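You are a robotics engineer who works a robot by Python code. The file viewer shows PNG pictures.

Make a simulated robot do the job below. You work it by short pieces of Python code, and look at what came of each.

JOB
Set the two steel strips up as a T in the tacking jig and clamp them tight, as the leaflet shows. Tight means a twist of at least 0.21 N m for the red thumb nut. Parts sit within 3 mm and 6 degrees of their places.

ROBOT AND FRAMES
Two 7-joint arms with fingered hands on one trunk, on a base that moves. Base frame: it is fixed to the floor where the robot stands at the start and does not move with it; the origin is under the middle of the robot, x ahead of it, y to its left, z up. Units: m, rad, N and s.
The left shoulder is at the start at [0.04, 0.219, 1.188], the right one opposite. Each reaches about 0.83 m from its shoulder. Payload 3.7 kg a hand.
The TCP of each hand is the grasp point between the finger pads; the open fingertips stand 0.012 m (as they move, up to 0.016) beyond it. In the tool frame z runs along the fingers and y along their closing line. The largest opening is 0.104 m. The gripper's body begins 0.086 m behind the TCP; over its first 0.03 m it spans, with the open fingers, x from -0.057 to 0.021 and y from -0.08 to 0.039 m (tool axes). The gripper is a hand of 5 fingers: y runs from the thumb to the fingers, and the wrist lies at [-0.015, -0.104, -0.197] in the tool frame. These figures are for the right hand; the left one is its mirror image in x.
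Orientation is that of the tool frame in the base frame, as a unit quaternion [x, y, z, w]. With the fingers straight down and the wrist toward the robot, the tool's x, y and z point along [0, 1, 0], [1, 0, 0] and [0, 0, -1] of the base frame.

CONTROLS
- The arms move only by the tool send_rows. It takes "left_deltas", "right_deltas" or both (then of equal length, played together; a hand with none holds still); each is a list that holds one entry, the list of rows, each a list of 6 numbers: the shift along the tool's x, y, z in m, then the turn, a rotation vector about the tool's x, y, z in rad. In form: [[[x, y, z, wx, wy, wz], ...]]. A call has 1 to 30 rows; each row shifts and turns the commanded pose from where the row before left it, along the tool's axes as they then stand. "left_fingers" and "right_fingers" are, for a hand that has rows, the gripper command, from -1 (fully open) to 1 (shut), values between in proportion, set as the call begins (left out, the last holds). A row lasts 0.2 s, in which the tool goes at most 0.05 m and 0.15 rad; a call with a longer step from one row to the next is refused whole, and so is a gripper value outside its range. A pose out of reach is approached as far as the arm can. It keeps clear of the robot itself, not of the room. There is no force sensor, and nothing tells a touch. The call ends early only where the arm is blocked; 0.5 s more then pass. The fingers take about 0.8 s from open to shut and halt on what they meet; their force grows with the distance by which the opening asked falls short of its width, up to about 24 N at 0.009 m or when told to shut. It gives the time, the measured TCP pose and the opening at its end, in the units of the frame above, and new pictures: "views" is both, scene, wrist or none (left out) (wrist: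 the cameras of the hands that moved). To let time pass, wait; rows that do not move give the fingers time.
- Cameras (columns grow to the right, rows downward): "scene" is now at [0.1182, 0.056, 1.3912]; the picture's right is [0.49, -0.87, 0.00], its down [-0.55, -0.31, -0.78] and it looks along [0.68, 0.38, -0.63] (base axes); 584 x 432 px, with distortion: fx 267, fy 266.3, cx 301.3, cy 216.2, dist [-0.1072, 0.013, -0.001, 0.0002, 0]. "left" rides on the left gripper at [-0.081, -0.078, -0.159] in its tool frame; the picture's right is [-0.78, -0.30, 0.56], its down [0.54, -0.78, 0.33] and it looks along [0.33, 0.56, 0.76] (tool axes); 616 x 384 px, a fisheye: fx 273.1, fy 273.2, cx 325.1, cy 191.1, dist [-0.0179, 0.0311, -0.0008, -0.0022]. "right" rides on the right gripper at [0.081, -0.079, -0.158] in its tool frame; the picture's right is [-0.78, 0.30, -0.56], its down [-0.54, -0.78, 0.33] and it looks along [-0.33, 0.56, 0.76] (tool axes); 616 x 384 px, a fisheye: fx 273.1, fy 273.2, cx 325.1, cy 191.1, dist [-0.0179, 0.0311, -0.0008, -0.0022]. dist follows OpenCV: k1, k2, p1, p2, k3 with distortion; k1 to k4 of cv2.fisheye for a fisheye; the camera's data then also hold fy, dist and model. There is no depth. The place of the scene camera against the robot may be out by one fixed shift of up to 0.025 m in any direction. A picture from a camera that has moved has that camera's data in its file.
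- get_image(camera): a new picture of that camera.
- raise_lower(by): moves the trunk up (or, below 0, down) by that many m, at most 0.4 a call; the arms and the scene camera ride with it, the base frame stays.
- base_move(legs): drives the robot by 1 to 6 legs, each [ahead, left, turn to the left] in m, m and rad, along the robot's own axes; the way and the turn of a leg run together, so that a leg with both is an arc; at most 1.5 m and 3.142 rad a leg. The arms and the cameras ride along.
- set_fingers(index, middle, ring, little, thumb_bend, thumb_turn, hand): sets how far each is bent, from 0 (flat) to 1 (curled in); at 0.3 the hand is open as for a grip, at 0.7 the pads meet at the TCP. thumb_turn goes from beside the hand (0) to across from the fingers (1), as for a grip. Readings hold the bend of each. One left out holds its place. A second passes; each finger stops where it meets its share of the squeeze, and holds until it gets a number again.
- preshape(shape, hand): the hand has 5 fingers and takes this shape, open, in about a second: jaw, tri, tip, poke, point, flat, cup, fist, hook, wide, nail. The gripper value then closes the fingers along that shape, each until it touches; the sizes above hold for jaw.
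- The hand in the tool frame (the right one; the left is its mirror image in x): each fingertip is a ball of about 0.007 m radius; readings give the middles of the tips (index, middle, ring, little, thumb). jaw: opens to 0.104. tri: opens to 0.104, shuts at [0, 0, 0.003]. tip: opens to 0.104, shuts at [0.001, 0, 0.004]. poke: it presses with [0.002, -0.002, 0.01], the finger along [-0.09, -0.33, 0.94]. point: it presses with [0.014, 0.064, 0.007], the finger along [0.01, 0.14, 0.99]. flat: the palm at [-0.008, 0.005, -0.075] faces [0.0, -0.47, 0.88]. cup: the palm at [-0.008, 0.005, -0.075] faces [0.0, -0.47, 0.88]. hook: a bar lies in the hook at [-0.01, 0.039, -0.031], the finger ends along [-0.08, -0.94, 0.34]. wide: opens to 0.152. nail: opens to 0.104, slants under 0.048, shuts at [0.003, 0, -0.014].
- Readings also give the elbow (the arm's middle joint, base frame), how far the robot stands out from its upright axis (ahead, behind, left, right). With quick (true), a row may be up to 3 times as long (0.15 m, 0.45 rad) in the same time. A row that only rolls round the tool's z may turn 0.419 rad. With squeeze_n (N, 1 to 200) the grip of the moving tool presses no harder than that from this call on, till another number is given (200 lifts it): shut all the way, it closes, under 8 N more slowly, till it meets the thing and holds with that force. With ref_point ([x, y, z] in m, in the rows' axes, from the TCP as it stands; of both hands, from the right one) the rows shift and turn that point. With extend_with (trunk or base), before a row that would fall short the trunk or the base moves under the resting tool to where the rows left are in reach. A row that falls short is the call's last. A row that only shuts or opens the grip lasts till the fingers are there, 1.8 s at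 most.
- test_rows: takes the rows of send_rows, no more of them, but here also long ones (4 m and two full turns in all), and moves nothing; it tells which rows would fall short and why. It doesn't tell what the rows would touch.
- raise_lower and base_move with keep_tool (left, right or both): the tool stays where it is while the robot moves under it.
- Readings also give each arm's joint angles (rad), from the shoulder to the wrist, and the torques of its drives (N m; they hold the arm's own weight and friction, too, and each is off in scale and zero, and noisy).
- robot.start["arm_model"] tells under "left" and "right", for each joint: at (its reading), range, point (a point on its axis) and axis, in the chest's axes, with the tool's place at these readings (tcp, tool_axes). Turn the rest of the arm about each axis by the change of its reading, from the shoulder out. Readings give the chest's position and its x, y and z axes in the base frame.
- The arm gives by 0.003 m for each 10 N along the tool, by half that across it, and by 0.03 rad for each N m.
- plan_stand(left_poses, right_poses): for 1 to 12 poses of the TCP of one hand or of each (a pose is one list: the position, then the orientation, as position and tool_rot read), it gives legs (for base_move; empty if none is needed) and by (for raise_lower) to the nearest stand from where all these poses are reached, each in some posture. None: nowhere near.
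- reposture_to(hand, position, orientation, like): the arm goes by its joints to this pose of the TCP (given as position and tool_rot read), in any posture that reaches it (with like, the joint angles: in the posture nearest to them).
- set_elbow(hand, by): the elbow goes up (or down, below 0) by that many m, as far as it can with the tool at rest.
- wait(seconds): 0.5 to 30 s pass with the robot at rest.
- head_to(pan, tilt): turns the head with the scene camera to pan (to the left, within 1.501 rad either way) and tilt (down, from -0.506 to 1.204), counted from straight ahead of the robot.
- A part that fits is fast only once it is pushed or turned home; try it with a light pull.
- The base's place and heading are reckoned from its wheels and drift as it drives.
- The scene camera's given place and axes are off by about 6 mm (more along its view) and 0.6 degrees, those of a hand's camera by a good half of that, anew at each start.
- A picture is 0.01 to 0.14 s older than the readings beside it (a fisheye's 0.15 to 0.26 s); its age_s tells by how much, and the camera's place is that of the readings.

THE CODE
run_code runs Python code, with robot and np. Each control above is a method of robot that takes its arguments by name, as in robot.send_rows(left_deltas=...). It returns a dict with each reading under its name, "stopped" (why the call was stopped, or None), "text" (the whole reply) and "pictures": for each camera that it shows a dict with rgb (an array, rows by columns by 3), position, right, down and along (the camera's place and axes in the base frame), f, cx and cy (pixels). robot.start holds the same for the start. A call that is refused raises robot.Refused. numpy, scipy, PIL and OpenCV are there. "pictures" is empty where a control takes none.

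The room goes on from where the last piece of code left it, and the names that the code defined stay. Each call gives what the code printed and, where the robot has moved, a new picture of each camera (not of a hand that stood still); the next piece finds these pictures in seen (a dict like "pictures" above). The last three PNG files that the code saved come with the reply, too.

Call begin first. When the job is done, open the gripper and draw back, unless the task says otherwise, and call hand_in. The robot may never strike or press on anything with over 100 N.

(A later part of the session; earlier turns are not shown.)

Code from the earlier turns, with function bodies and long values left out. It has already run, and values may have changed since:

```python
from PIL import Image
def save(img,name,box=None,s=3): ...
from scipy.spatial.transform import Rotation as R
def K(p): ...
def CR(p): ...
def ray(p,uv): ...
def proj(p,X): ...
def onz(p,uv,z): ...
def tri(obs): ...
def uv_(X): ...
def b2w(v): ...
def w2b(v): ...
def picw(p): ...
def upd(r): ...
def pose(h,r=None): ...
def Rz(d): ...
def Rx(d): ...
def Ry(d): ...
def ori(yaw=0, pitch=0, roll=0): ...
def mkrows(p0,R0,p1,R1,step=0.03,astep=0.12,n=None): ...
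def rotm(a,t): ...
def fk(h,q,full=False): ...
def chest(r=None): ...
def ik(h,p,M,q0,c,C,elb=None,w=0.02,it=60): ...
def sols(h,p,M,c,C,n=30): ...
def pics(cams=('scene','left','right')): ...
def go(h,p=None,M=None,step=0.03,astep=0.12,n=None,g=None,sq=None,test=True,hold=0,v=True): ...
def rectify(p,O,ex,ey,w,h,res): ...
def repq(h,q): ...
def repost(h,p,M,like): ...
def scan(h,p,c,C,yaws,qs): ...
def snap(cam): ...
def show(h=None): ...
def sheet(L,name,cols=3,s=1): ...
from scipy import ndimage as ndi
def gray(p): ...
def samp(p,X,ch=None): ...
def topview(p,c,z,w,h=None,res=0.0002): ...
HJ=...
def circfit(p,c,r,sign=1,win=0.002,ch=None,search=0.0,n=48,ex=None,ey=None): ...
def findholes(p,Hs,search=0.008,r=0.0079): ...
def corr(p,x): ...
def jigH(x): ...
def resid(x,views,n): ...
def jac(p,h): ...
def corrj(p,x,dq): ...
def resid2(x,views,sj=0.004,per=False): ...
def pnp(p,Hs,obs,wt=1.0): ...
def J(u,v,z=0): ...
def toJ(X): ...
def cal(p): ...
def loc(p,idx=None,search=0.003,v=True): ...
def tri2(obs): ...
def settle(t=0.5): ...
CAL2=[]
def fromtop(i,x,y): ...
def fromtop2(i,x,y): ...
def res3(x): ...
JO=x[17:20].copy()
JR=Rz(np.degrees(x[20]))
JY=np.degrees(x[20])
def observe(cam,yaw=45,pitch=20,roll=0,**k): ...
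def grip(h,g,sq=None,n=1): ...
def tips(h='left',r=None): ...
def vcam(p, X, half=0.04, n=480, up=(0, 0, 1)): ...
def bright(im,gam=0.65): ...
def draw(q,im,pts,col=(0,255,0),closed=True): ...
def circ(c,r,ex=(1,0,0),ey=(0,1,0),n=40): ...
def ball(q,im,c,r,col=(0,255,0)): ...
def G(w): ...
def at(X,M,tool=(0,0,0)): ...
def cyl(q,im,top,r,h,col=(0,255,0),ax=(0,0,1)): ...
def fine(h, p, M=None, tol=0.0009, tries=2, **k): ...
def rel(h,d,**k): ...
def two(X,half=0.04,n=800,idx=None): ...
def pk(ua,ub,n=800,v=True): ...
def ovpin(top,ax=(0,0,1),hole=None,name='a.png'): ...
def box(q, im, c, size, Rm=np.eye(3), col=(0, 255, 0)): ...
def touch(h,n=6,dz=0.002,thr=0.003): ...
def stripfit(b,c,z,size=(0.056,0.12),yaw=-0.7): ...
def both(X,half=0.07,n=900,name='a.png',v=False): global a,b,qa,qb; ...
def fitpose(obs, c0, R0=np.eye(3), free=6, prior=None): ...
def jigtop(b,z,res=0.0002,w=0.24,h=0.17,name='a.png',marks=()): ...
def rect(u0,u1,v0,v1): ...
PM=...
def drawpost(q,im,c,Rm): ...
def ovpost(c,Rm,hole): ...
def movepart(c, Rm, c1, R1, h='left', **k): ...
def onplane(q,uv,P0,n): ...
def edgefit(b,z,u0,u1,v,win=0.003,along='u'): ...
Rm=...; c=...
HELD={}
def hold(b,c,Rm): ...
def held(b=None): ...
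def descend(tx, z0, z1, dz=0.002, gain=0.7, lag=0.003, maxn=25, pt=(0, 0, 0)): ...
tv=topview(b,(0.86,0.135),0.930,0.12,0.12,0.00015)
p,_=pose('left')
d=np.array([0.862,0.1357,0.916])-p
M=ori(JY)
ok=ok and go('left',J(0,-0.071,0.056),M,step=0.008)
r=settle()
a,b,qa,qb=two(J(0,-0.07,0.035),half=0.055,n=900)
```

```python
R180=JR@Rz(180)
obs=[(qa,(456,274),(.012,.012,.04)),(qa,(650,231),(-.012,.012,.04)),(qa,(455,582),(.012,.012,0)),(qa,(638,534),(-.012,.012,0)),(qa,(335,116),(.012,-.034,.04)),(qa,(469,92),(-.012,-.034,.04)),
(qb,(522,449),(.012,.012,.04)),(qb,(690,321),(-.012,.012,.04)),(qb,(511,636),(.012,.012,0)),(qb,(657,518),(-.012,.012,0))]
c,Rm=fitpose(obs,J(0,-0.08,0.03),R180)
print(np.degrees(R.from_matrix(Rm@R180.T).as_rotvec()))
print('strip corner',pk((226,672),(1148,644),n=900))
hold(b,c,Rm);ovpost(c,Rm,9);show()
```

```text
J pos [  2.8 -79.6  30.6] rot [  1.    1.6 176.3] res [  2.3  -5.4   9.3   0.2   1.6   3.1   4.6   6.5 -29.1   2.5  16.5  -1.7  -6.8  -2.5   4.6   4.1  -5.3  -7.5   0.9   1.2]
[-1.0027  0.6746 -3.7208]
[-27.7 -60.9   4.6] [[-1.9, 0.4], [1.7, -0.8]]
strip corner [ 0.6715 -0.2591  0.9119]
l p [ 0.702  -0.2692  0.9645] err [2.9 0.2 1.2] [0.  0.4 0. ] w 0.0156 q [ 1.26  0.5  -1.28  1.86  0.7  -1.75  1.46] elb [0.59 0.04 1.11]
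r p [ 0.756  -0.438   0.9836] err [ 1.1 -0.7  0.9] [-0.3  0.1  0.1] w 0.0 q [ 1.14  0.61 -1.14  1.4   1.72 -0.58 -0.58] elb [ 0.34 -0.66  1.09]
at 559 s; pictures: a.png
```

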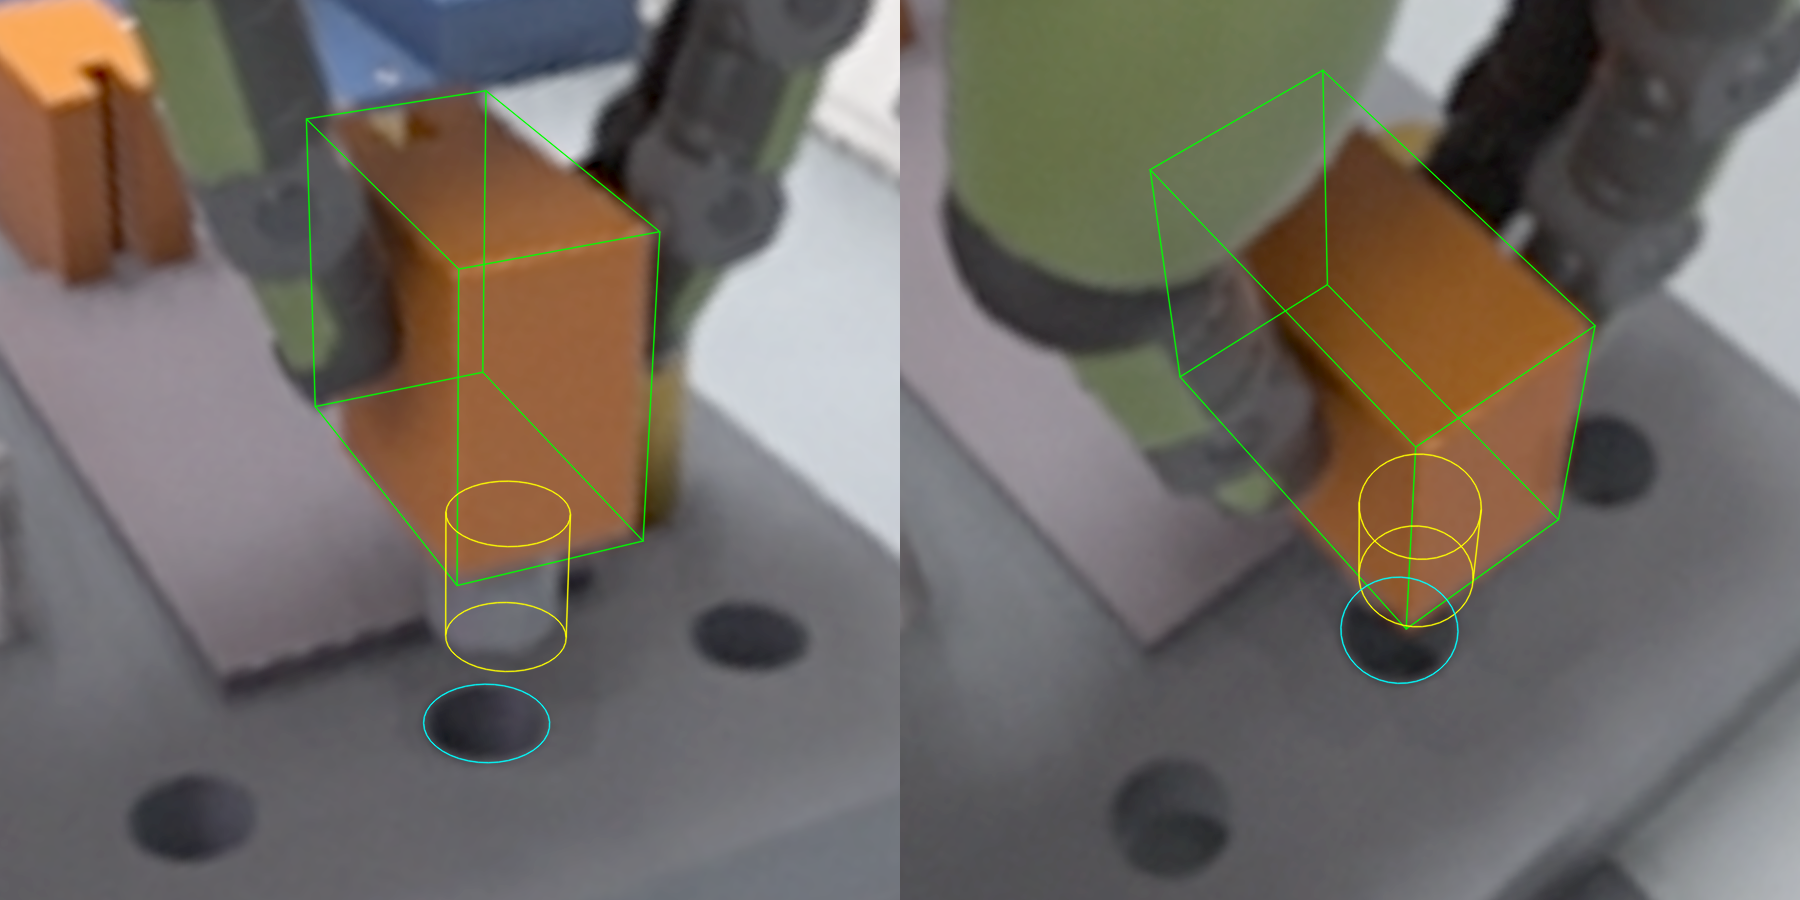

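```python
obs=[(qa,(456,274),(.012,.012,.04)),(qa,(651,231),(-.012,.012,.04)),(qa,(455,583),(.012,.012,0)),(qa,(639,535),(-.012,.012,0)),(qa,(471,91),(-.012,-.034,.04)),(qa,(492,622),(0,0,-0.018)),
(qb,(522,449),(.012,.012,.04)),(qb,(691,321),(-.012,.012,.04)),(qb,(511,636),(.012,.012,0)),(qb,(657,518),(-.012,.012,0))]
c,Rm=fitpose(obs,J(0,-0.08,0.03),R180)
print(np.degrees(R.from_matrix(Rm@R180.T).as_rotvec()))
ovpost(c,Rm,9)
im=jigtop(b,0.004,name='b.png',w=0.24,h=0.17,res=0.0002,marks=[rect(-0.028,0.028,-0.06,0.06)]);
```

```text
J pos [  1.9 -79.6  31.1] rot [  1.1   0.6 178.8] res [ 3.  -4.9  5.2 -3.1  0.4  1.9 -1.3  1.1 -2.7 -5.1  6.1 10.9 -3.2  3.4  0.9  2.9 -4.9 -4.3 -4.  -1.7]
[-0.3642  0.7176 -1.2365]
at 559 s; pictures: a.png, b.png
```

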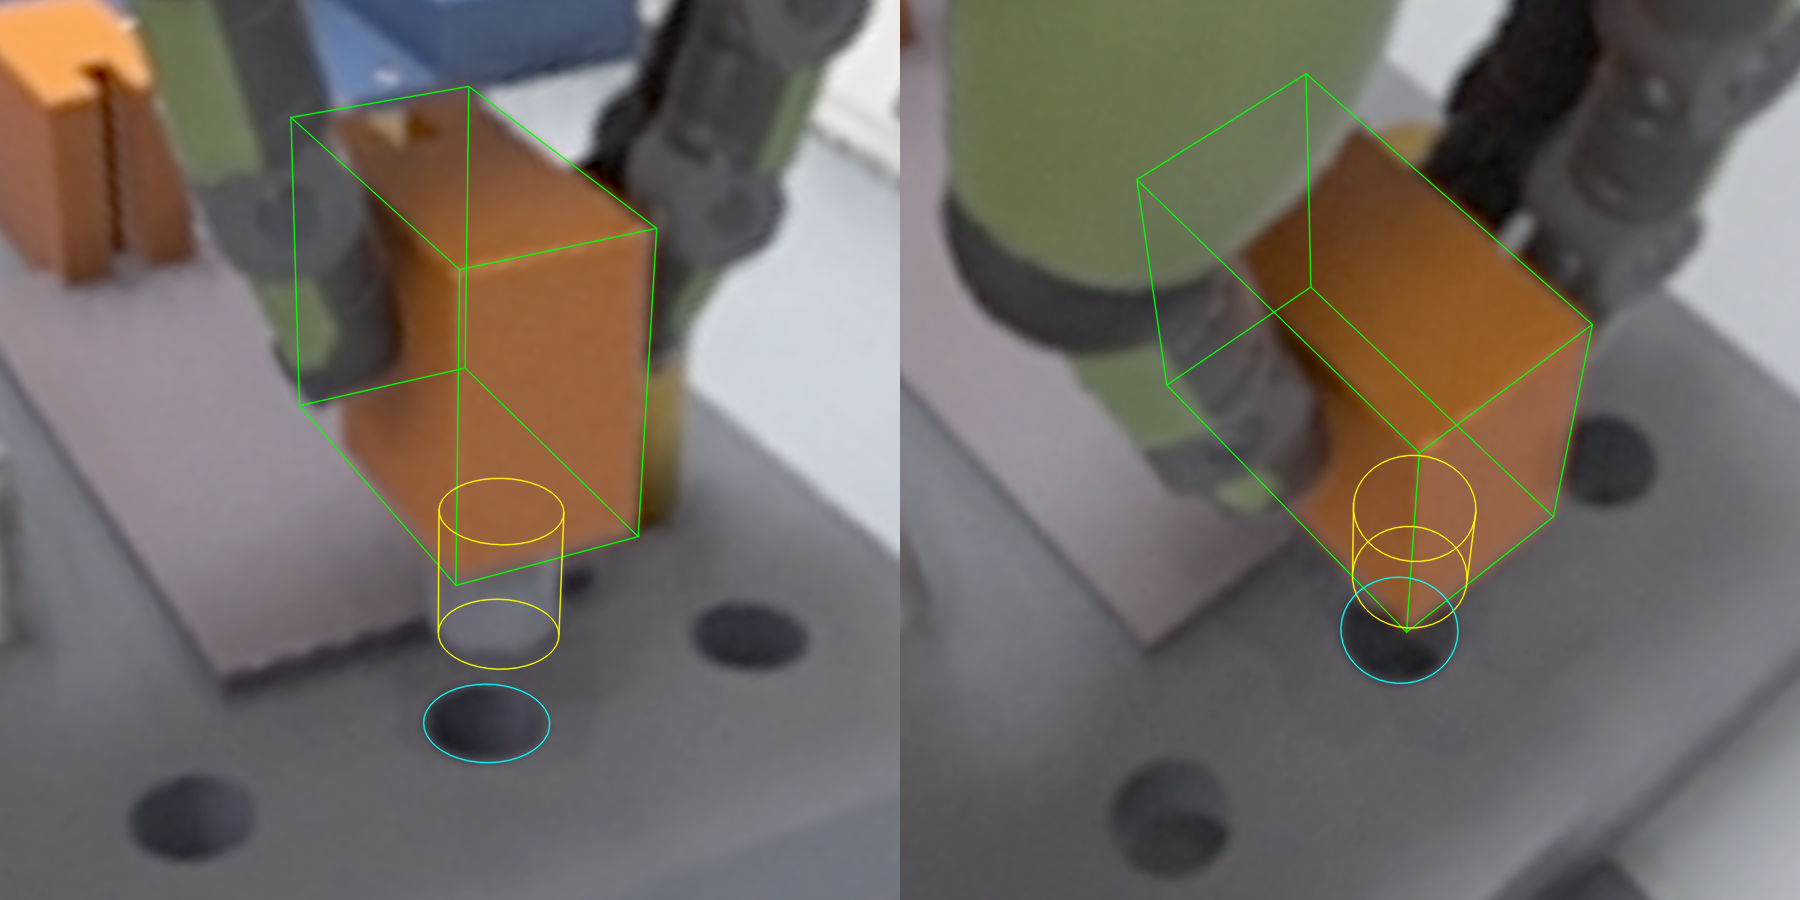

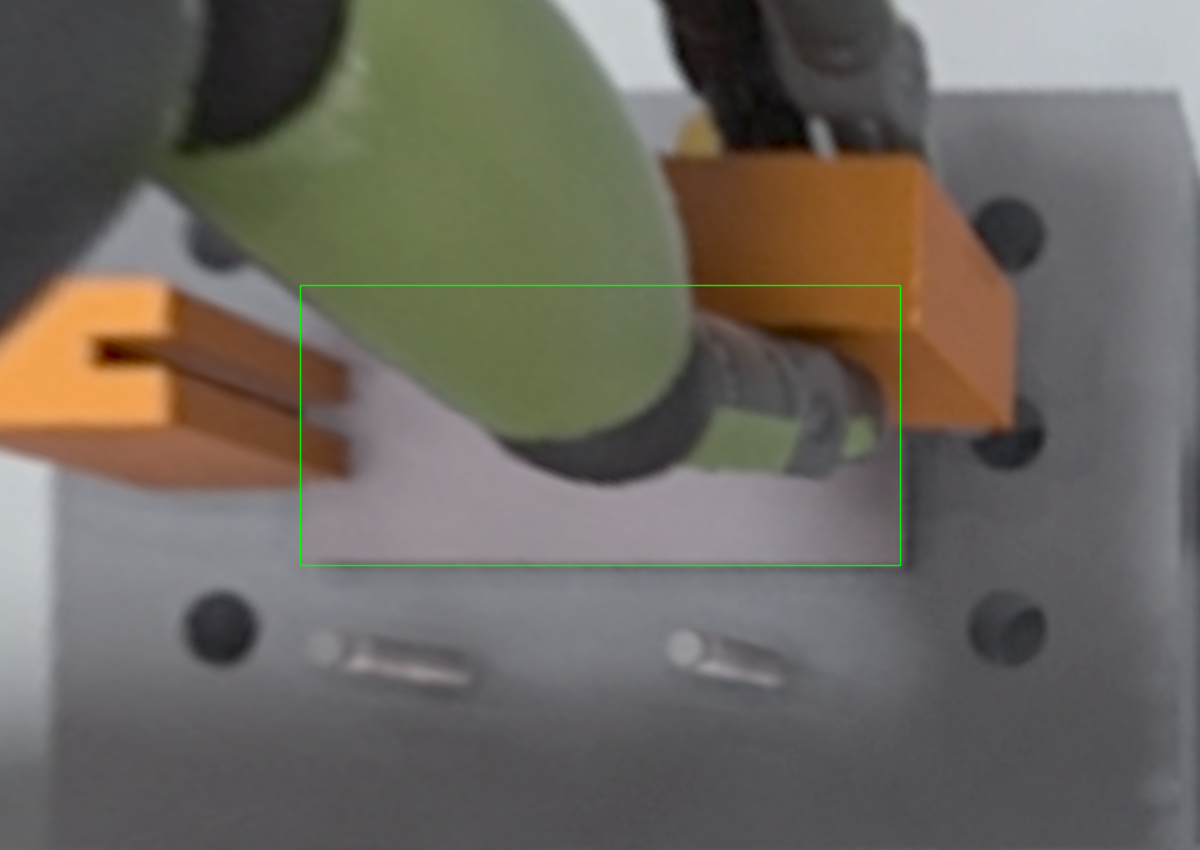

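```python
hold(b,c,Rm)
movepart(c,Rm,J(0,-0.0807,0.021),R180,step=0.003,astep=0.02);settle()
a,b,qa,qb=two(J(0,-0.075,0.025),half=0.045,n=900)
c,Rm=held(b);print(toJ(c)*1000);ovpost(c,Rm,9)
sheet([bright(qa['rgb']),bright(qb['rgb'])],'b.png',2)
```

```text
l p [ 0.7004 -0.27    0.9554] err [3.8 0.7 2.2] [-0.1  0.2 -0.4] w 0.0156 q [ 1.25  0.48 -1.3   1.86  0.66 -1.75  1.49] elb [0.59 0.03 1.1 ]
right holes [4, 11] rms 0.05 [ 3.8  1.9  0.9 -4.1  4.7  0.4]
left holes [10] rms 0.00 [-0.2  0.7 -0.5 -1.  -0.3 -0.1]
[  0.5804 -80.764   20.3763]
at 560 s; pictures: scene, left, a.png, b.png
```

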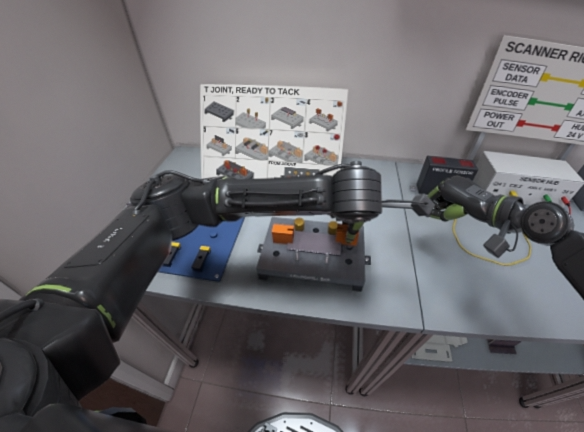

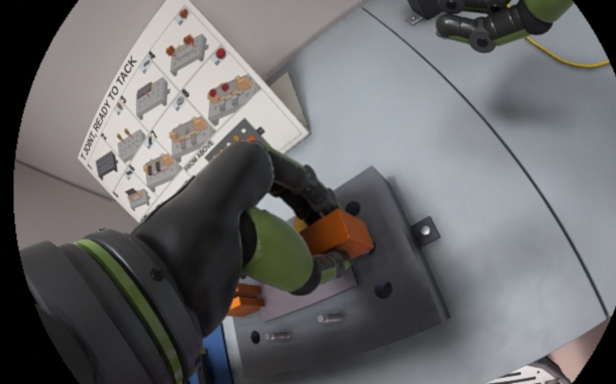

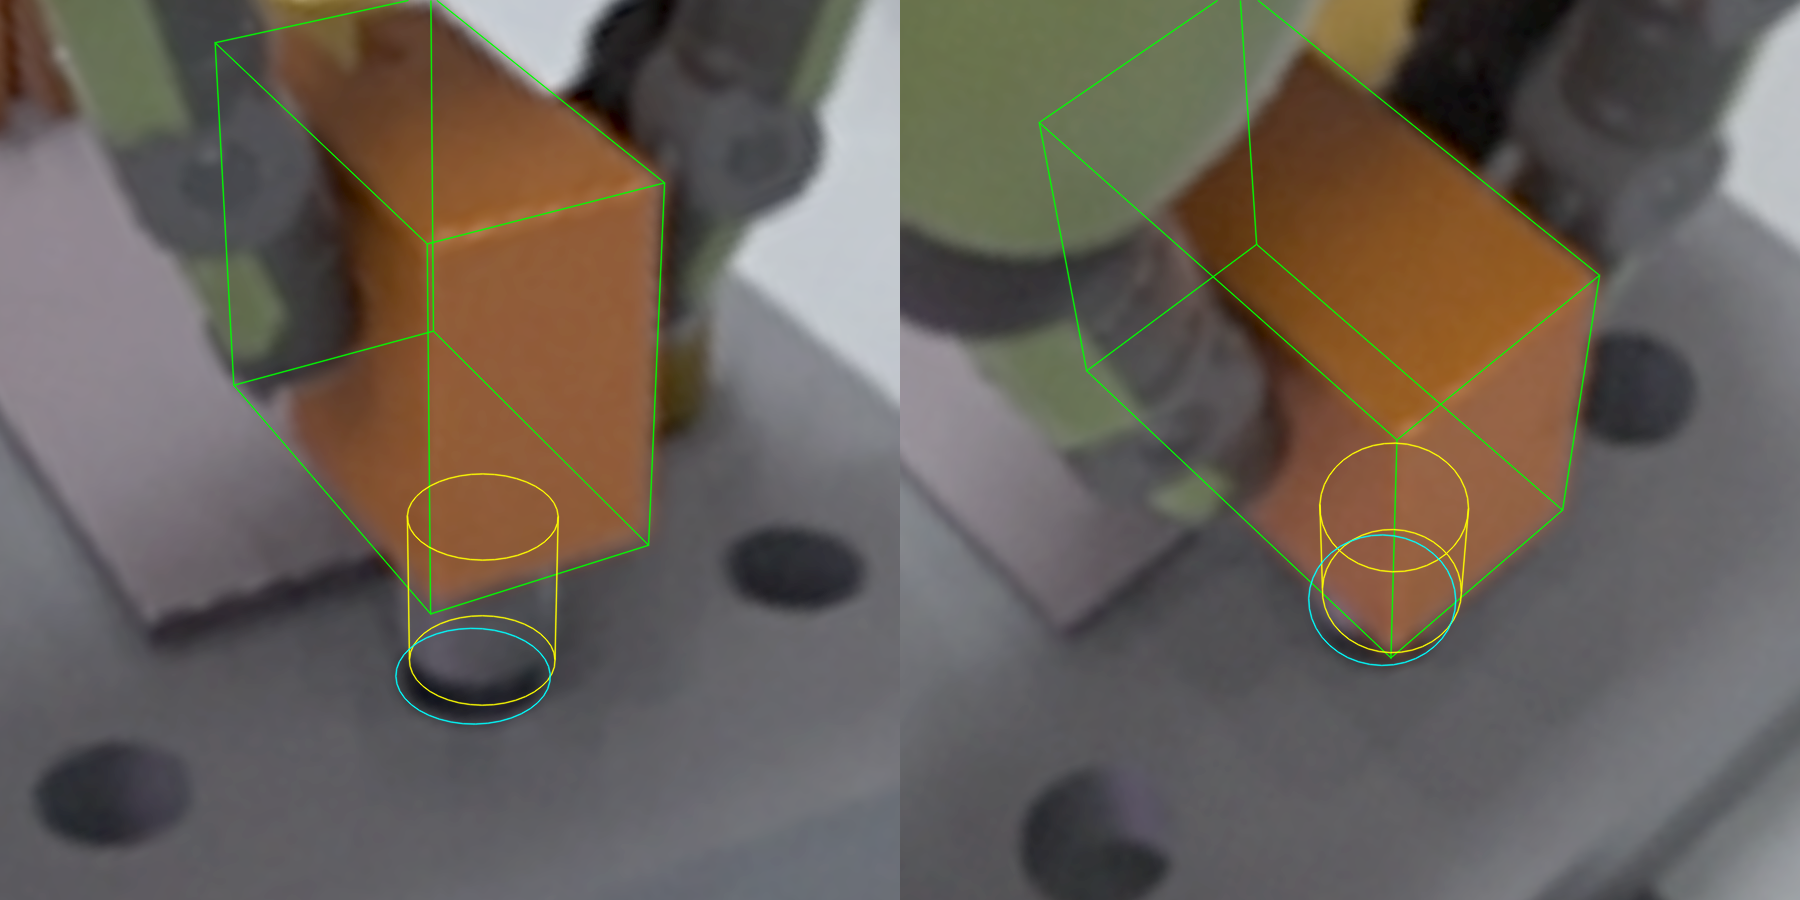

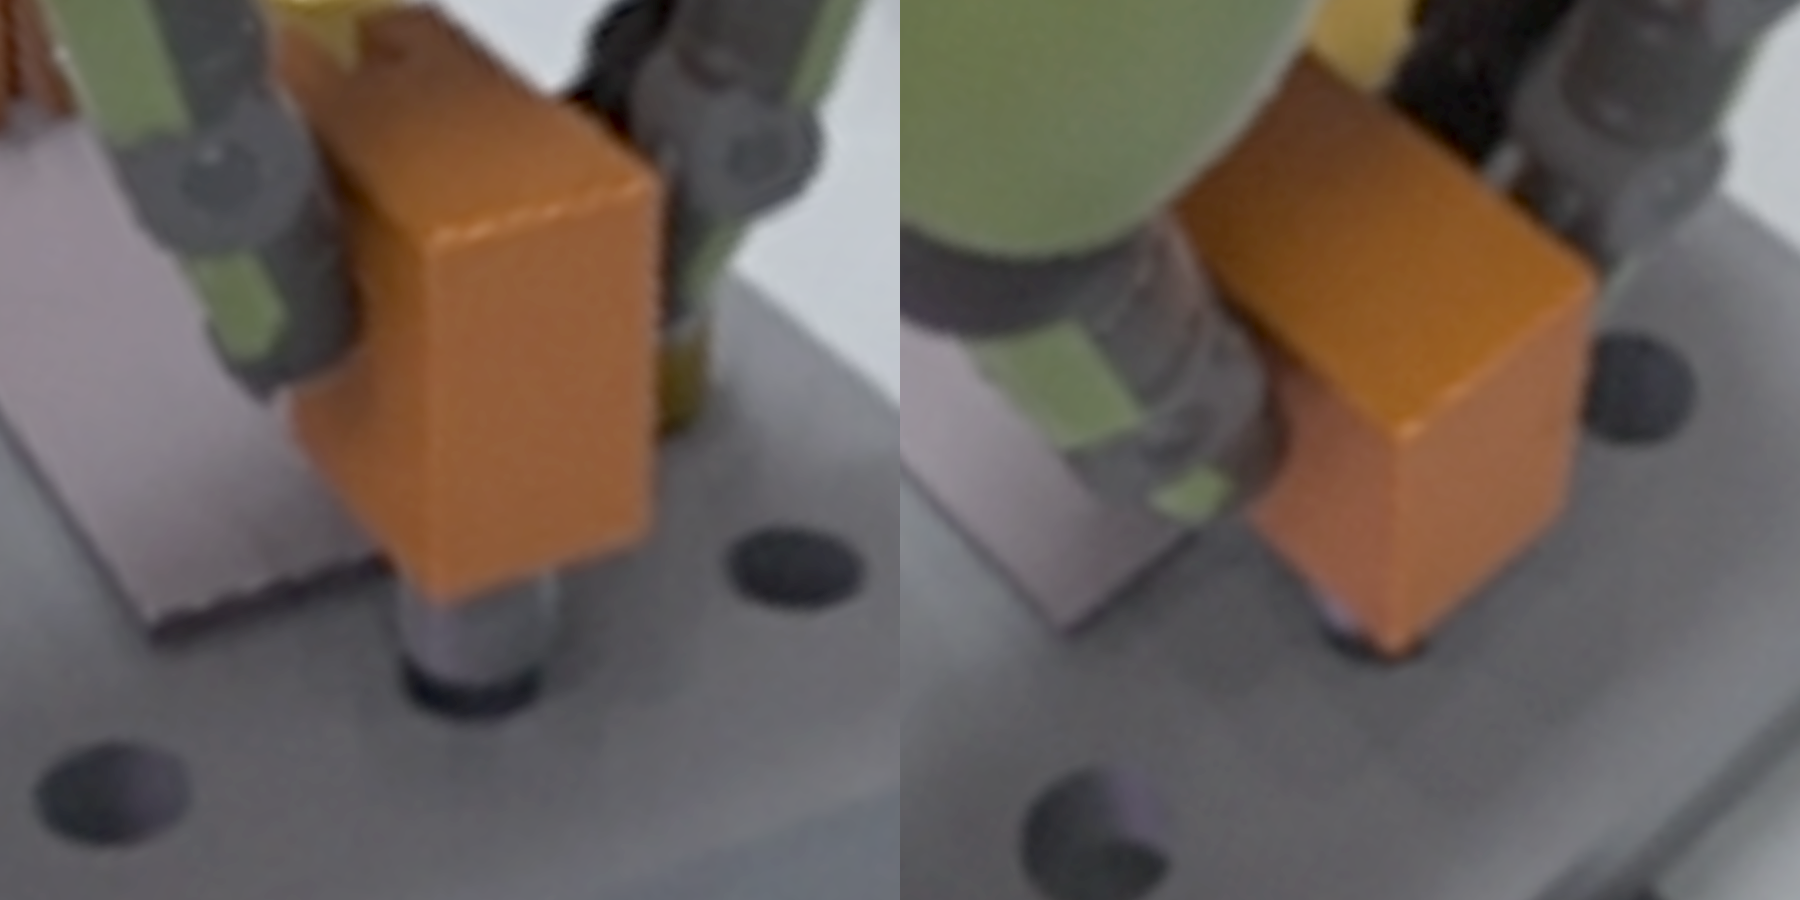

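```python
C2=[loc(q,v=False) for q in CAL2]
for q in C2:
    print(edgefit(q,0,-0.06,-0.03,0.115,0.004),edgefit(q,0,-0.06,-0.03,-0.115,0.004),edgefit(q,0,-0.09,-0.03,0.07,0.004,'v'),edgefit(q,0,-0.09,0.0,-0.09,0.012,'v'))
jigtop(C2[2],0,name='a.png',w=0.28,h=0.22,res=0.0003);
```

```text
(np.float64(111.0), np.float64(114.85)) (np.float64(-115.2), np.float64(-111.5)) (np.float64(66.95), np.float64(69.95)) (np.float64(-87.75), np.float64(-85.2))
(np.float64(114.85), np.float64(118.65)) (np.float64(-115.0), np.float64(-112.1)) (np.float64(66.5), np.float64(69.8)) (np.float64(-78.6), np.float64(-85.2))
(np.float64(115.1), np.float64(118.55)) (np.float64(-114.8), np.float64(-111.45)) (np.float64(66.25), np.float64(69.7)) (np.float64(-86.3), np.float64(-84.45))
(np.float64(115.25), np.float64(117.55)) (np.float64(-114.6), np.float64(-111.3)) (np.float64(66.5), np.float64(69.7)) (np.float64(-85.0), np.float64(-82.4))
(np.float64(115.1), np.float64(117.45)) (np.float64(-114.65), np.float64(-111.3)) (np.float64(66.65), np.float64(72.95)) (np.float64(-85.1), np.float64(-81.15))
(np.float64(111.5), np.float64(114.8)) (np.float64(-115.0), np.float64(-112.05)) (np.float64(66.35), np.float64(69.85)) (np.float64(-87.65), np.float64(-85.15))
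at 560 s; pictures: a.png
```

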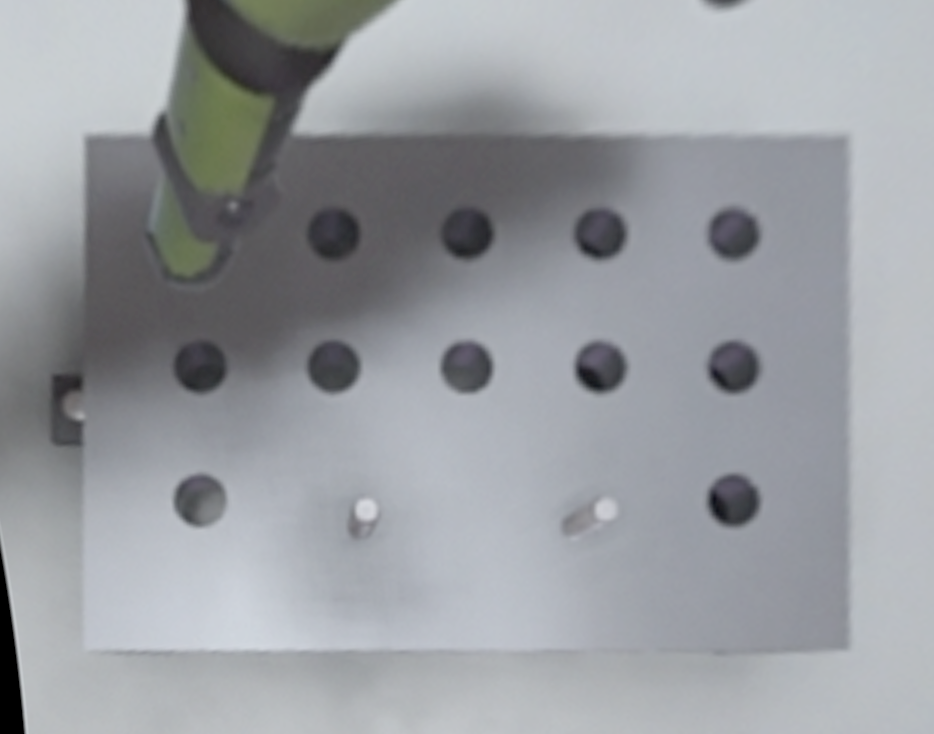

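```python
FREE=[0,2,4,9,10,11]
def edgeset(free):
    Pp=[];N=[];Sg=[]
    an=np.arange(24)*2*np.pi/24
    for i in free:
        for t in an:
            n=np.array([np.cos(t),np.sin(t),0]);Pp.append(HJ[i]+n*0.0079);N.append(n);Sg.append(1)
    for v in np.linspace(-0.108,0.108,30):
        Pp.append((0.0699,v,0));N.append((1,0,0));Sg.append(1)
        Pp.append((-0.085,v,0));N.append((-1,0,0));Sg.append(0)
    for u in np.r_[np.linspace(-0.078,-0.02,10),np.linspace(0.02,0.063,8)]:
        for s in(-1,1): Pp.append((u,s*0.1149,0));N.append((0,s,0));Sg.append(0)
    return JO+np.array(Pp)@JR.T,np.array(N,float)@JR.T,np.array(Sg)
LASTX={'left':np.zeros(6),'right':np.array([0.0042,0.002,0.0009,-0.003,0.004,0])}
def loc2(p,v=False,free=None,x0=None):
    q0=cal(p);Pp,N,Sg=edgeset(FREE if free is None else free)
    xp=LASTX[p['cam']].copy() if x0 is None else x0;x=xp.copy()
    im=p['rgb'].astype(np.float32);sat=(im.max(2)-im.min(2))/(im.max(2)+10)
    g=np.log(gray(p)+15)
    for win,fs in((0.0032,0.6),(0.0018,0.3),(0.0012,0.15)):
        q=corr(q0,x);ds=np.arange(-win,win+1e-9,0.0001)
        X=Pp[:,None]+N[:,None]*ds[None,:,None]
        V=samp(q,X,g);Sx=samp(q,X,sat);bad=np.isnan(V).any(1)|(np.nan_to_num(Sx).max(1)>0.3)|(np.nan_to_num(V).min(1)<np.log(20))
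        Gd=ndi.gaussian_filter1d(np.nan_to_num(V),3,axis=1,order=1,mode='nearest');Gd=np.where(Sg[:,None]==0,np.abs(Gd),Gd)
        k=Gd.argmax(1);w=Gd.max(1);ok=~bad&(k>1)&(k<len(ds)-2)&(w>0.005)
        Xo=X[np.arange(len(k)),k][ok];uv=proj(q,Xo);T=np.cross(N[ok],[0,0,1.])
        t=proj(q,Xo+T*0.0005)-uv;n2=np.c_[-t[:,1],t[:,0]];n2/=np.linalg.norm(n2,axis=1)[:,None]
        ww=np.sqrt(np.clip(w[ok]/0.015,0,1))
        for it in range(4):
            f=lambda y:((proj(corr(q0,y),Pp[ok])-uv)*n2).sum(1)
            r0=f(x);Jm=np.stack([(f(x+1e-5*e)-r0)/1e-5 for e in np.eye(6)],1)
            W=ww**2/(1+(r0/fs)**2)/0.35**2;Pr=np.diag(1/np.r_[[0.0012]*3,[0.003]*3]**2)
            x=x-np.linalg.solve(Jm.T@(Jm*W[:,None])+Pr,Jm.T@(W*r0)+Pr@(x-xp))
    q=corr(q0,x);q['dx']=x;q['n']=int((np.abs(r0)<0.3).sum())
    if p['cam']=='right' and x0 is None: LASTX['right']=x
    if v: print(p['cam'],'inliers',q['n'],'of',ok.sum(),np.round(x*1000,1))
    return q
for q,qq in zip(CAL2,C2):
    z=loc2(q,True,free=[0,4,10,11]);X=pose('left',q['r'])[0]+[0,0,-0.05]
    print('   diff at tip mm',np.round((z['position']+CR(z)@CR(qq).T@(X-qq['position'])-X)*1000,2))
def two(X,half=0.04,n=800,v=True):
    a=loc2(snap('right'),v);b=loc2(snap('left'),v)
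    return a,b,vcam(a,X,half,n),vcam(b,X,half,n)
def held(b=None):
    b=b or loc2(snap('left'));C0=CR(b);return b['position']+C0@HELD['c'],C0@HELD['R']
a,b,qa,qb=two(J(0,-0.075,0.025),half=0.045,n=900)
obs=[(qa,(429,243),(.012,.012,.04)),(qa,(662,181),(-.012,.012,.04)),(qa,(433,607),(.012,.012,0)),(qa,(650,540),(-.012,.012,0)),(qa,(432,2),(-.012,-.034,.04)),
(qb,(499,434),(.012,.012,.04)),(qb,(697,275),(-.012,.012,.04)),(qb,(493,655),(.012,.012,0)),(qb,(665,511),(-.012,.012,0))]
ovpost(*held(b),9)
```

```text
left inliers 126 of 180 [ 1.2  0.1  0.5 -0.9 -1.  -1.8]
   diff at tip mm [0.11 0.02 0.03]
left inliers 119 of 174 [-0.3 -0.5 -0.7  1.5 -0.  -0.2]
   diff at tip mm [0.1  0.03 0.13]
left inliers 90 of 159 [-0.9 -0.4 -0.8  1.  -1.8  1.5]
   diff at tip mm [-0.03 -0.03  0.45]
left inliers 103 of 161 [ 0.6  0.2 -0.8  0.6  0.9 -0.9]
   diff at tip mm [ 0.16 -0.19  0.06]
left inliers 97 of 158 [-0.4  0.4  0.1 -0.1 -1.6  0.5]
   diff at tip mm [ 0.06 -0.23  0.27]
left inliers 109 of 184 [ 1.2  0.7  0.4  0.  -1.6  0.3]
   diff at tip mm [-0.   -0.1   0.71]
right inliers 86 of 134 [ 4.7  2.6  0.2 -2.6  4.1  1. ]
left inliers 75 of 111 [-0.   0.1 -0.8 -1.5 -1.2 -0.2]
at 560 s; pictures: a.png
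```

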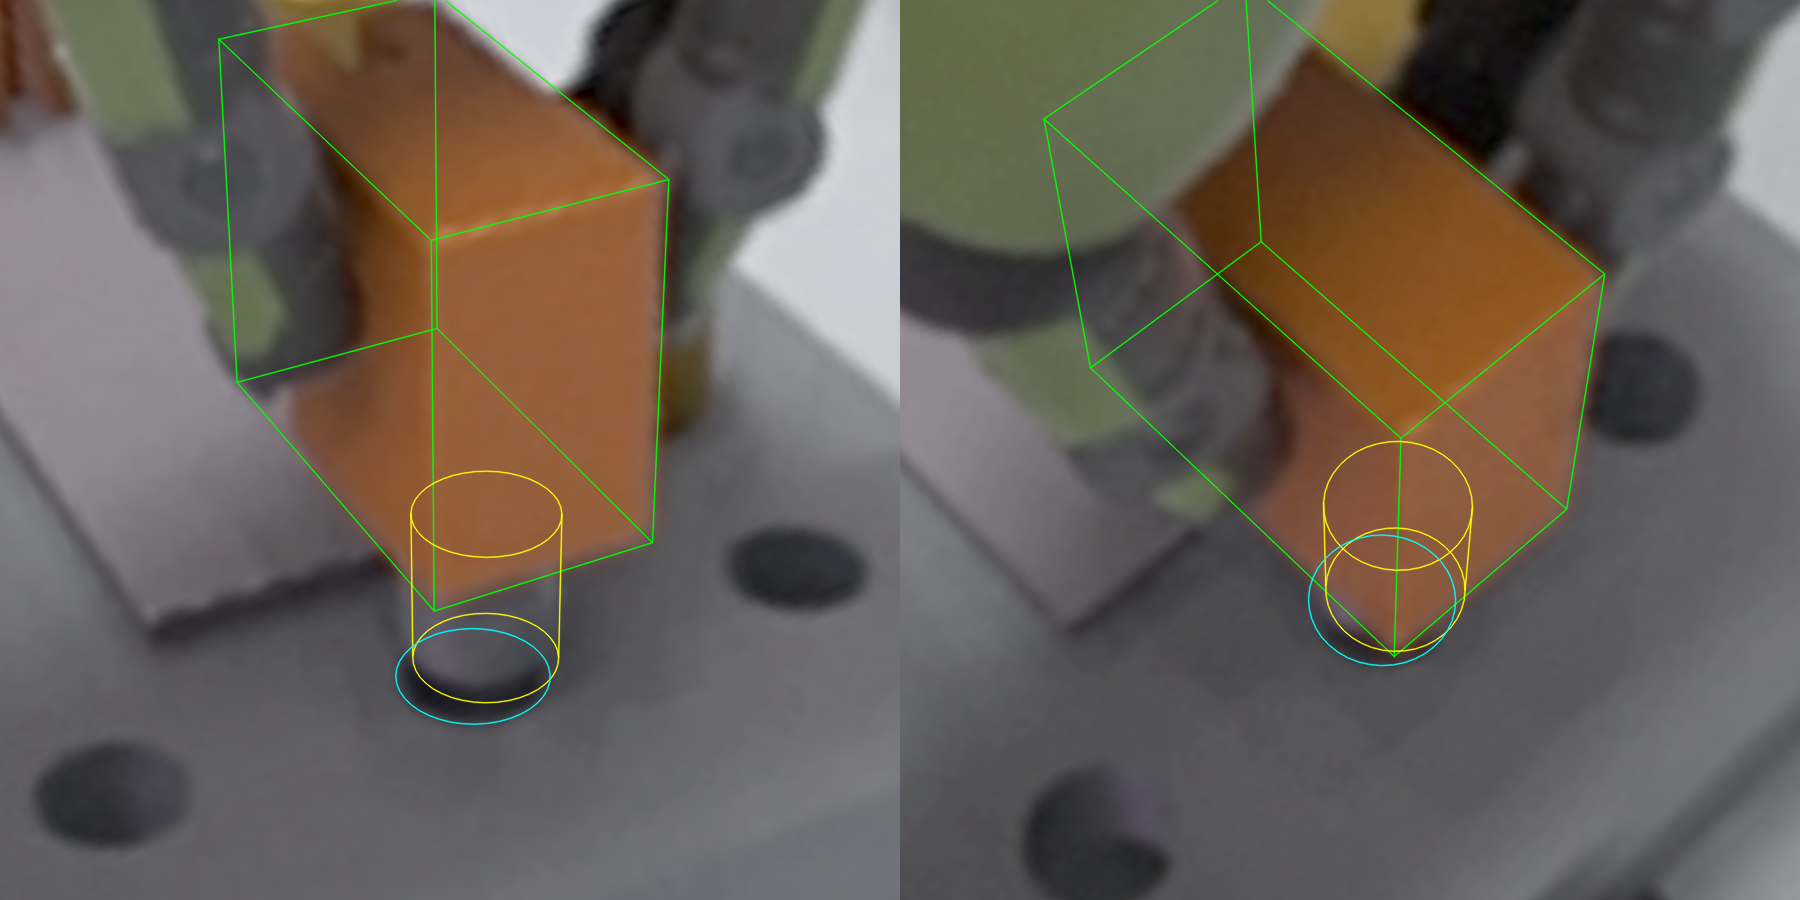

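```python
import inspect
show('left')
print(FREE)
```

```text
l p [ 0.7005 -0.2701  0.9555] err [3.9 0.6 2.3] [-0.1  0.2 -0.4] w 0.0156 q [ 1.25  0.48 -1.3   1.86  0.66 -1.75  1.49] elb [0.59 0.03 1.1 ]
[0, 2, 4, 9, 10, 11]
at 560 s; pictures: none, as the robot has not moved
```

```python
ok=descend((0,-0.0807),0.017,-0.002)
print(ok)
a,b,qa,qb=two(J(0,-0.075,0.015),0.05,600) if False else (None,)*4
```

```text
[  0.8 -81.   20.8] lag 0.0 yaw 179.7
[  0.6 -80.9  20.4] lag 0.1 yaw 179.7
[ -0.4 -80.7  18.8] lag 0.6 yaw 179.8
[ -0.5 -81.2  16.6] lag 0.3 yaw 179.7
[  0.4 -80.8  15. ] lag 0.7 yaw 179.8
[  0.3 -80.6  12.5] lag 0.2 yaw 179.7
[ -0.  -80.7  11.2] lag 0.9 yaw 179.6
[ -0.1 -80.5   8.8] lag 0.5 yaw 179.7
[ -0.3 -80.5   6.7] lag 0.5 yaw 179.6
[ -0.5 -80.8   5.4] lag 1.1 yaw 179.6
[  0.2 -81.3   4.3] lag 2.0 yaw 179.7
[  0.2 -81.6   3.8] lag 3.6 yaw 179.6
held up
False
at 572 s; pictures: scene, left
```

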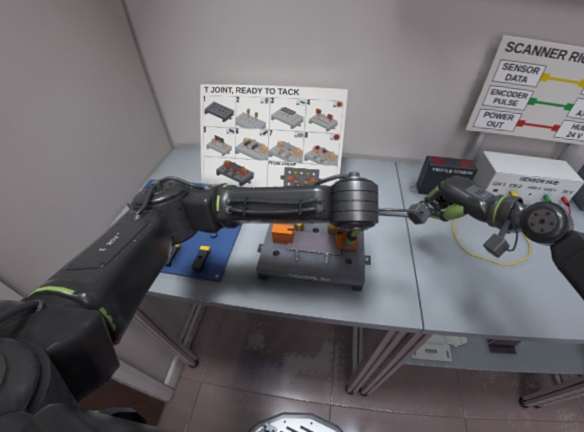

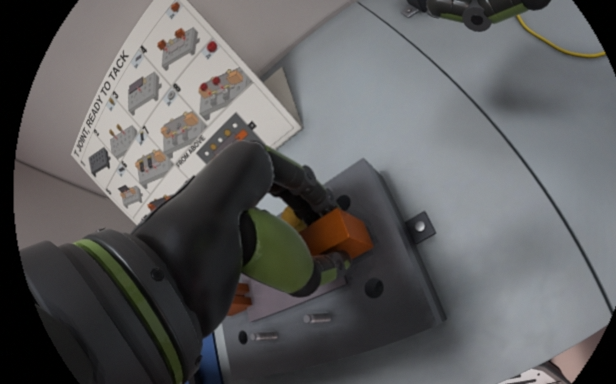

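```python
a,b,qa,qb=two(J(0,-0.07,0.012),0.045,700)
c,Rm=held(b);print(toJ(c)*1000)
ovpost(c,Rm,9)
sheet([bright(qa['rgb']),bright(qb['rgb'])],'b.png',2)
```

```text
right inliers 82 of 128 [ 4.8  2.7  0.4 -1.7  3.   1.5]
left inliers 70 of 102 [ 0.6  0.1 -0.4  0.1 -0.1 -0.7]
[  0.1981 -81.5624   3.8144]
at 572 s; pictures: a.png, b.png
```

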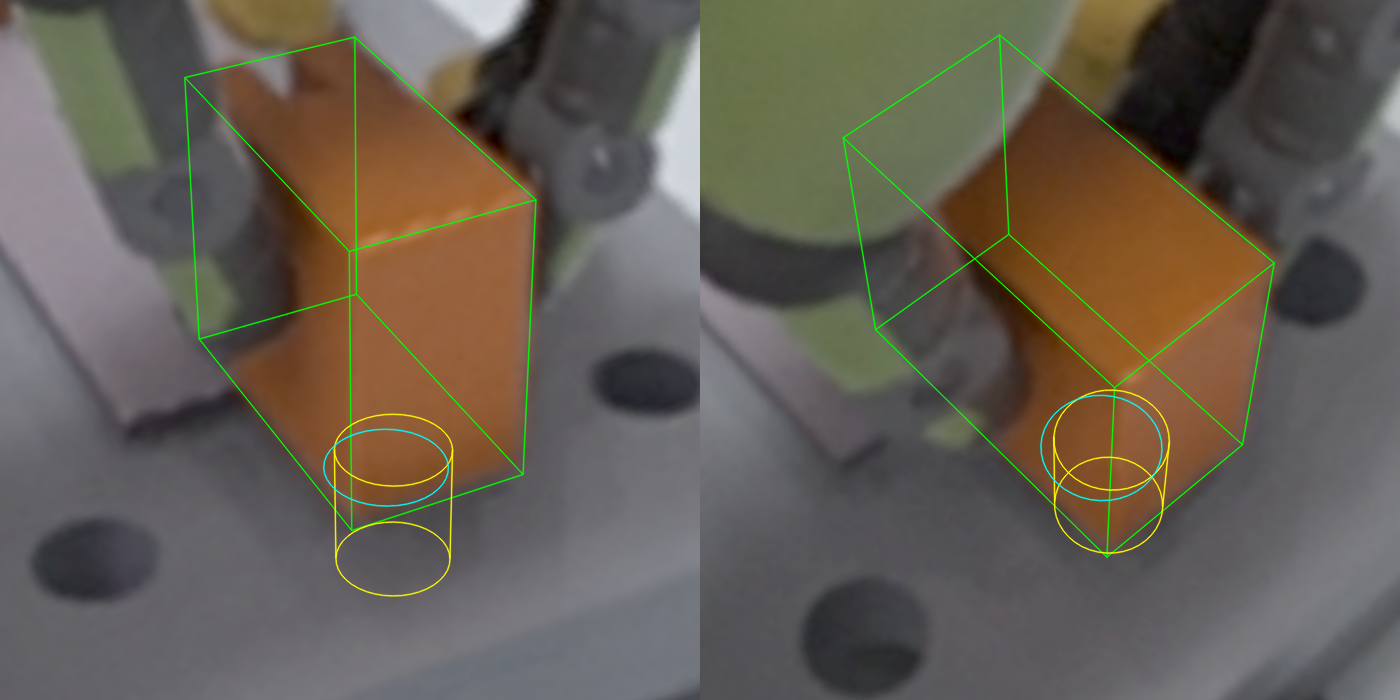

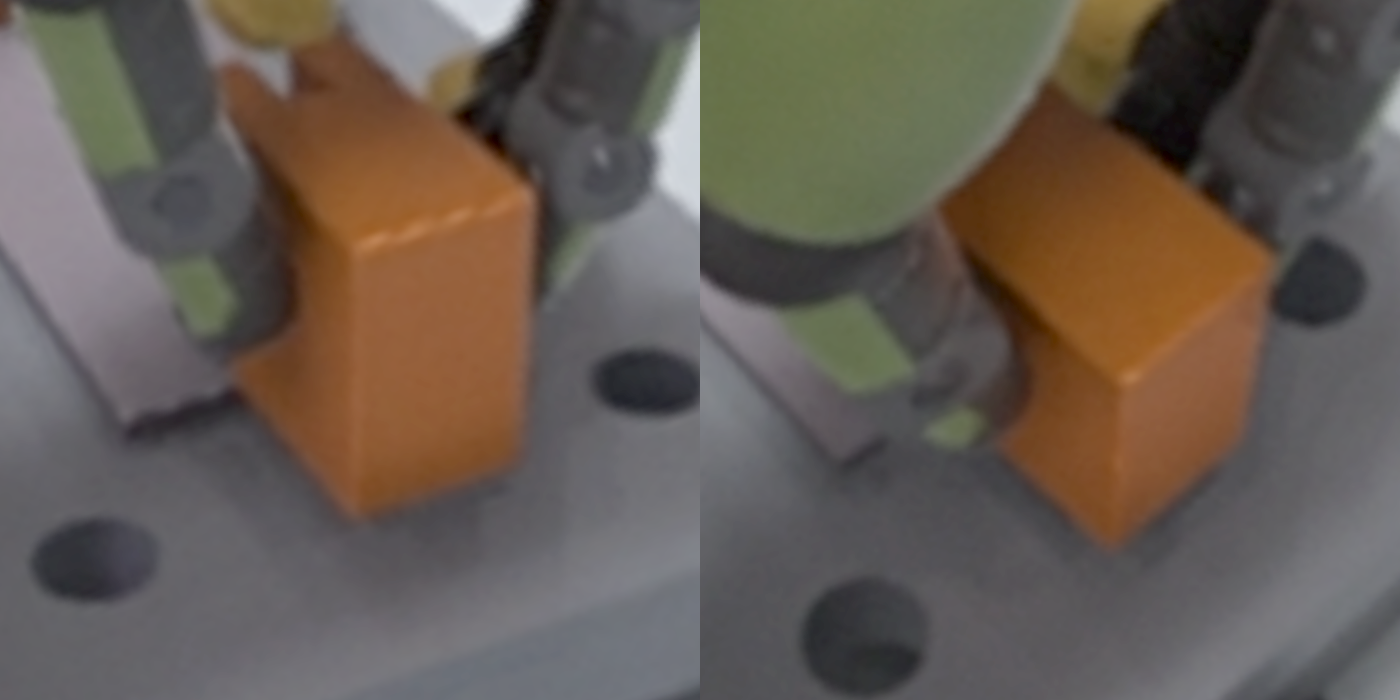

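```python
rel('left',[0,0,0.008],v=False,test=False);settle();c,Rm=held();print(toJ(c)*1000)
rel('left',[0,0,0.012],v=False,test=False);settle();c,Rm=held();print(toJ(c)*1000)
a,b,qa,qb=two(J(0,-0.07,0.012),0.045,700)
c,Rm=held(b);print(toJ(c)*1000)
ovpost(c,Rm,9)
```

```text
[ -0.165  -79.9857   8.6284]
[ -0.1076 -79.5949  20.7201]
right inliers 88 of 129 [ 4.9  3.   0.4 -1.7  2.9  1.7]
left inliers 82 of 131 [-0.5  0.4 -0.2 -1.6 -1.9 -0.1]
[ -0.122  -79.631   20.7582]
at 574 s; pictures: scene, left, a.png
```

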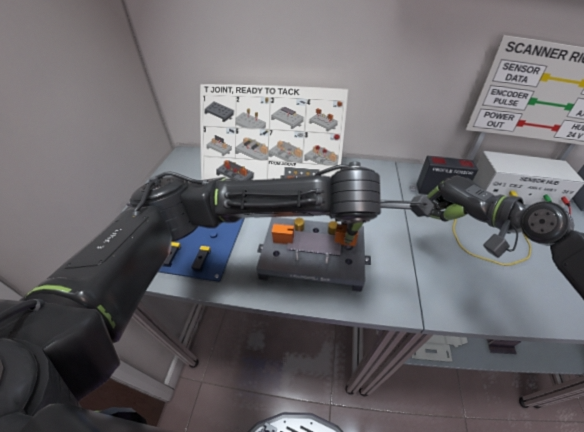

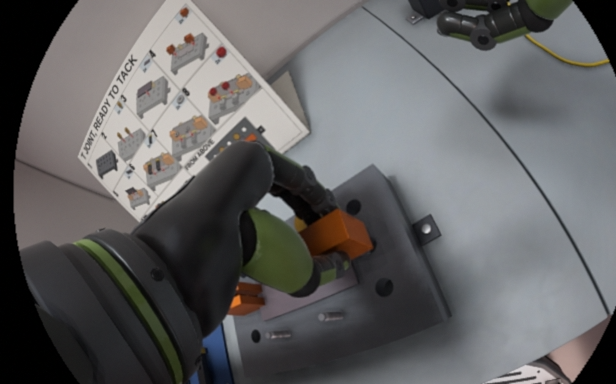

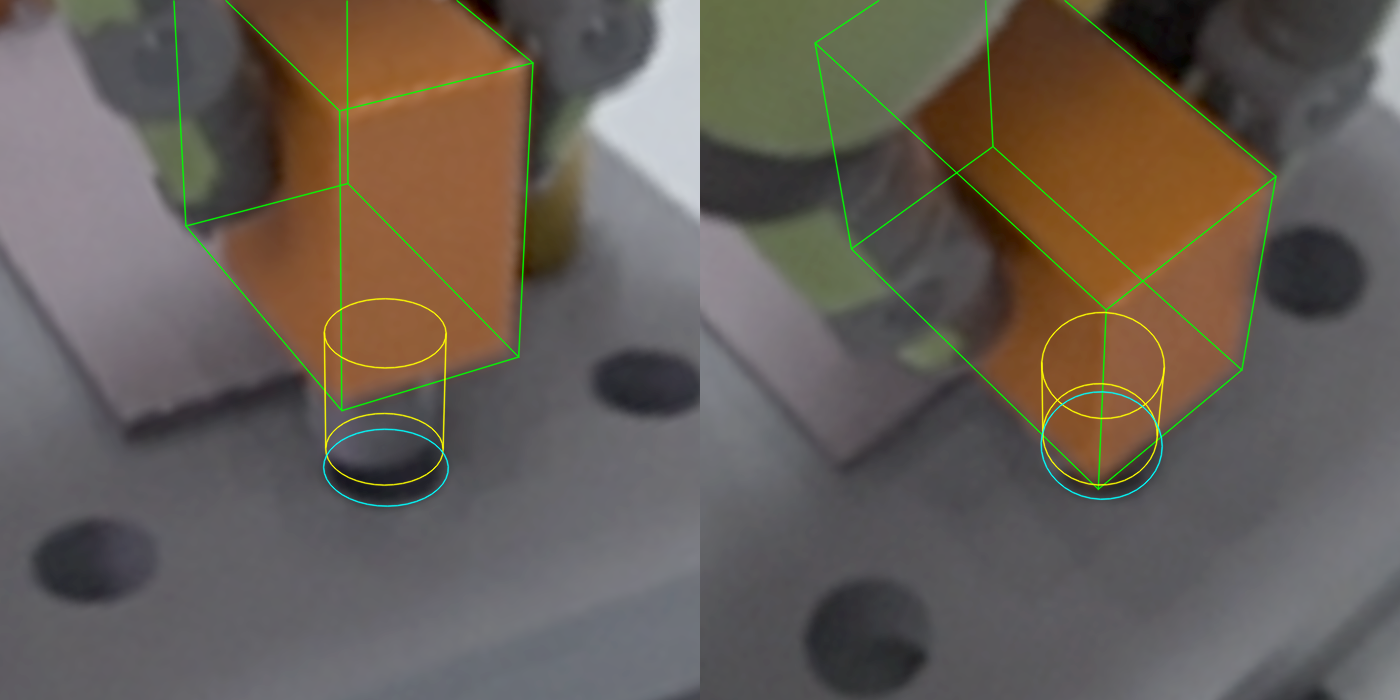

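```python
a,b,qa,qb=two(J(0,-0.075,0.028),0.045,800)
sheet([bright(qa['rgb']),bright(qb['rgb'])],'b.png',2)
print('end right cam top',edgefit(a,0.004,-0.026,-0.014,-0.0605),'bottom',edgefit(a,0.0,-0.026,-0.014,-0.0605))
print('end left cam top',edgefit(b,0.004,-0.026,-0.014,-0.0605),'bottom',edgefit(b,0.0,-0.026,-0.014,-0.0605))
```

```text
right inliers 94 of 133 [ 5.   3.1  0.3 -1.4  2.8  1.8]
left inliers 86 of 131 [-0.5  0.3 -0.2 -1.9 -1.9 -0.4]
end right cam top (np.float64(-57.55), np.float64(-60.7)) bottom (np.float64(-60.9), np.float64(-57.9))
end left cam top (np.float64(-63.1), np.float64(-60.7)) bottom (np.float64(-61.75), np.float64(-58.85))
at 574 s; pictures: b.png
```

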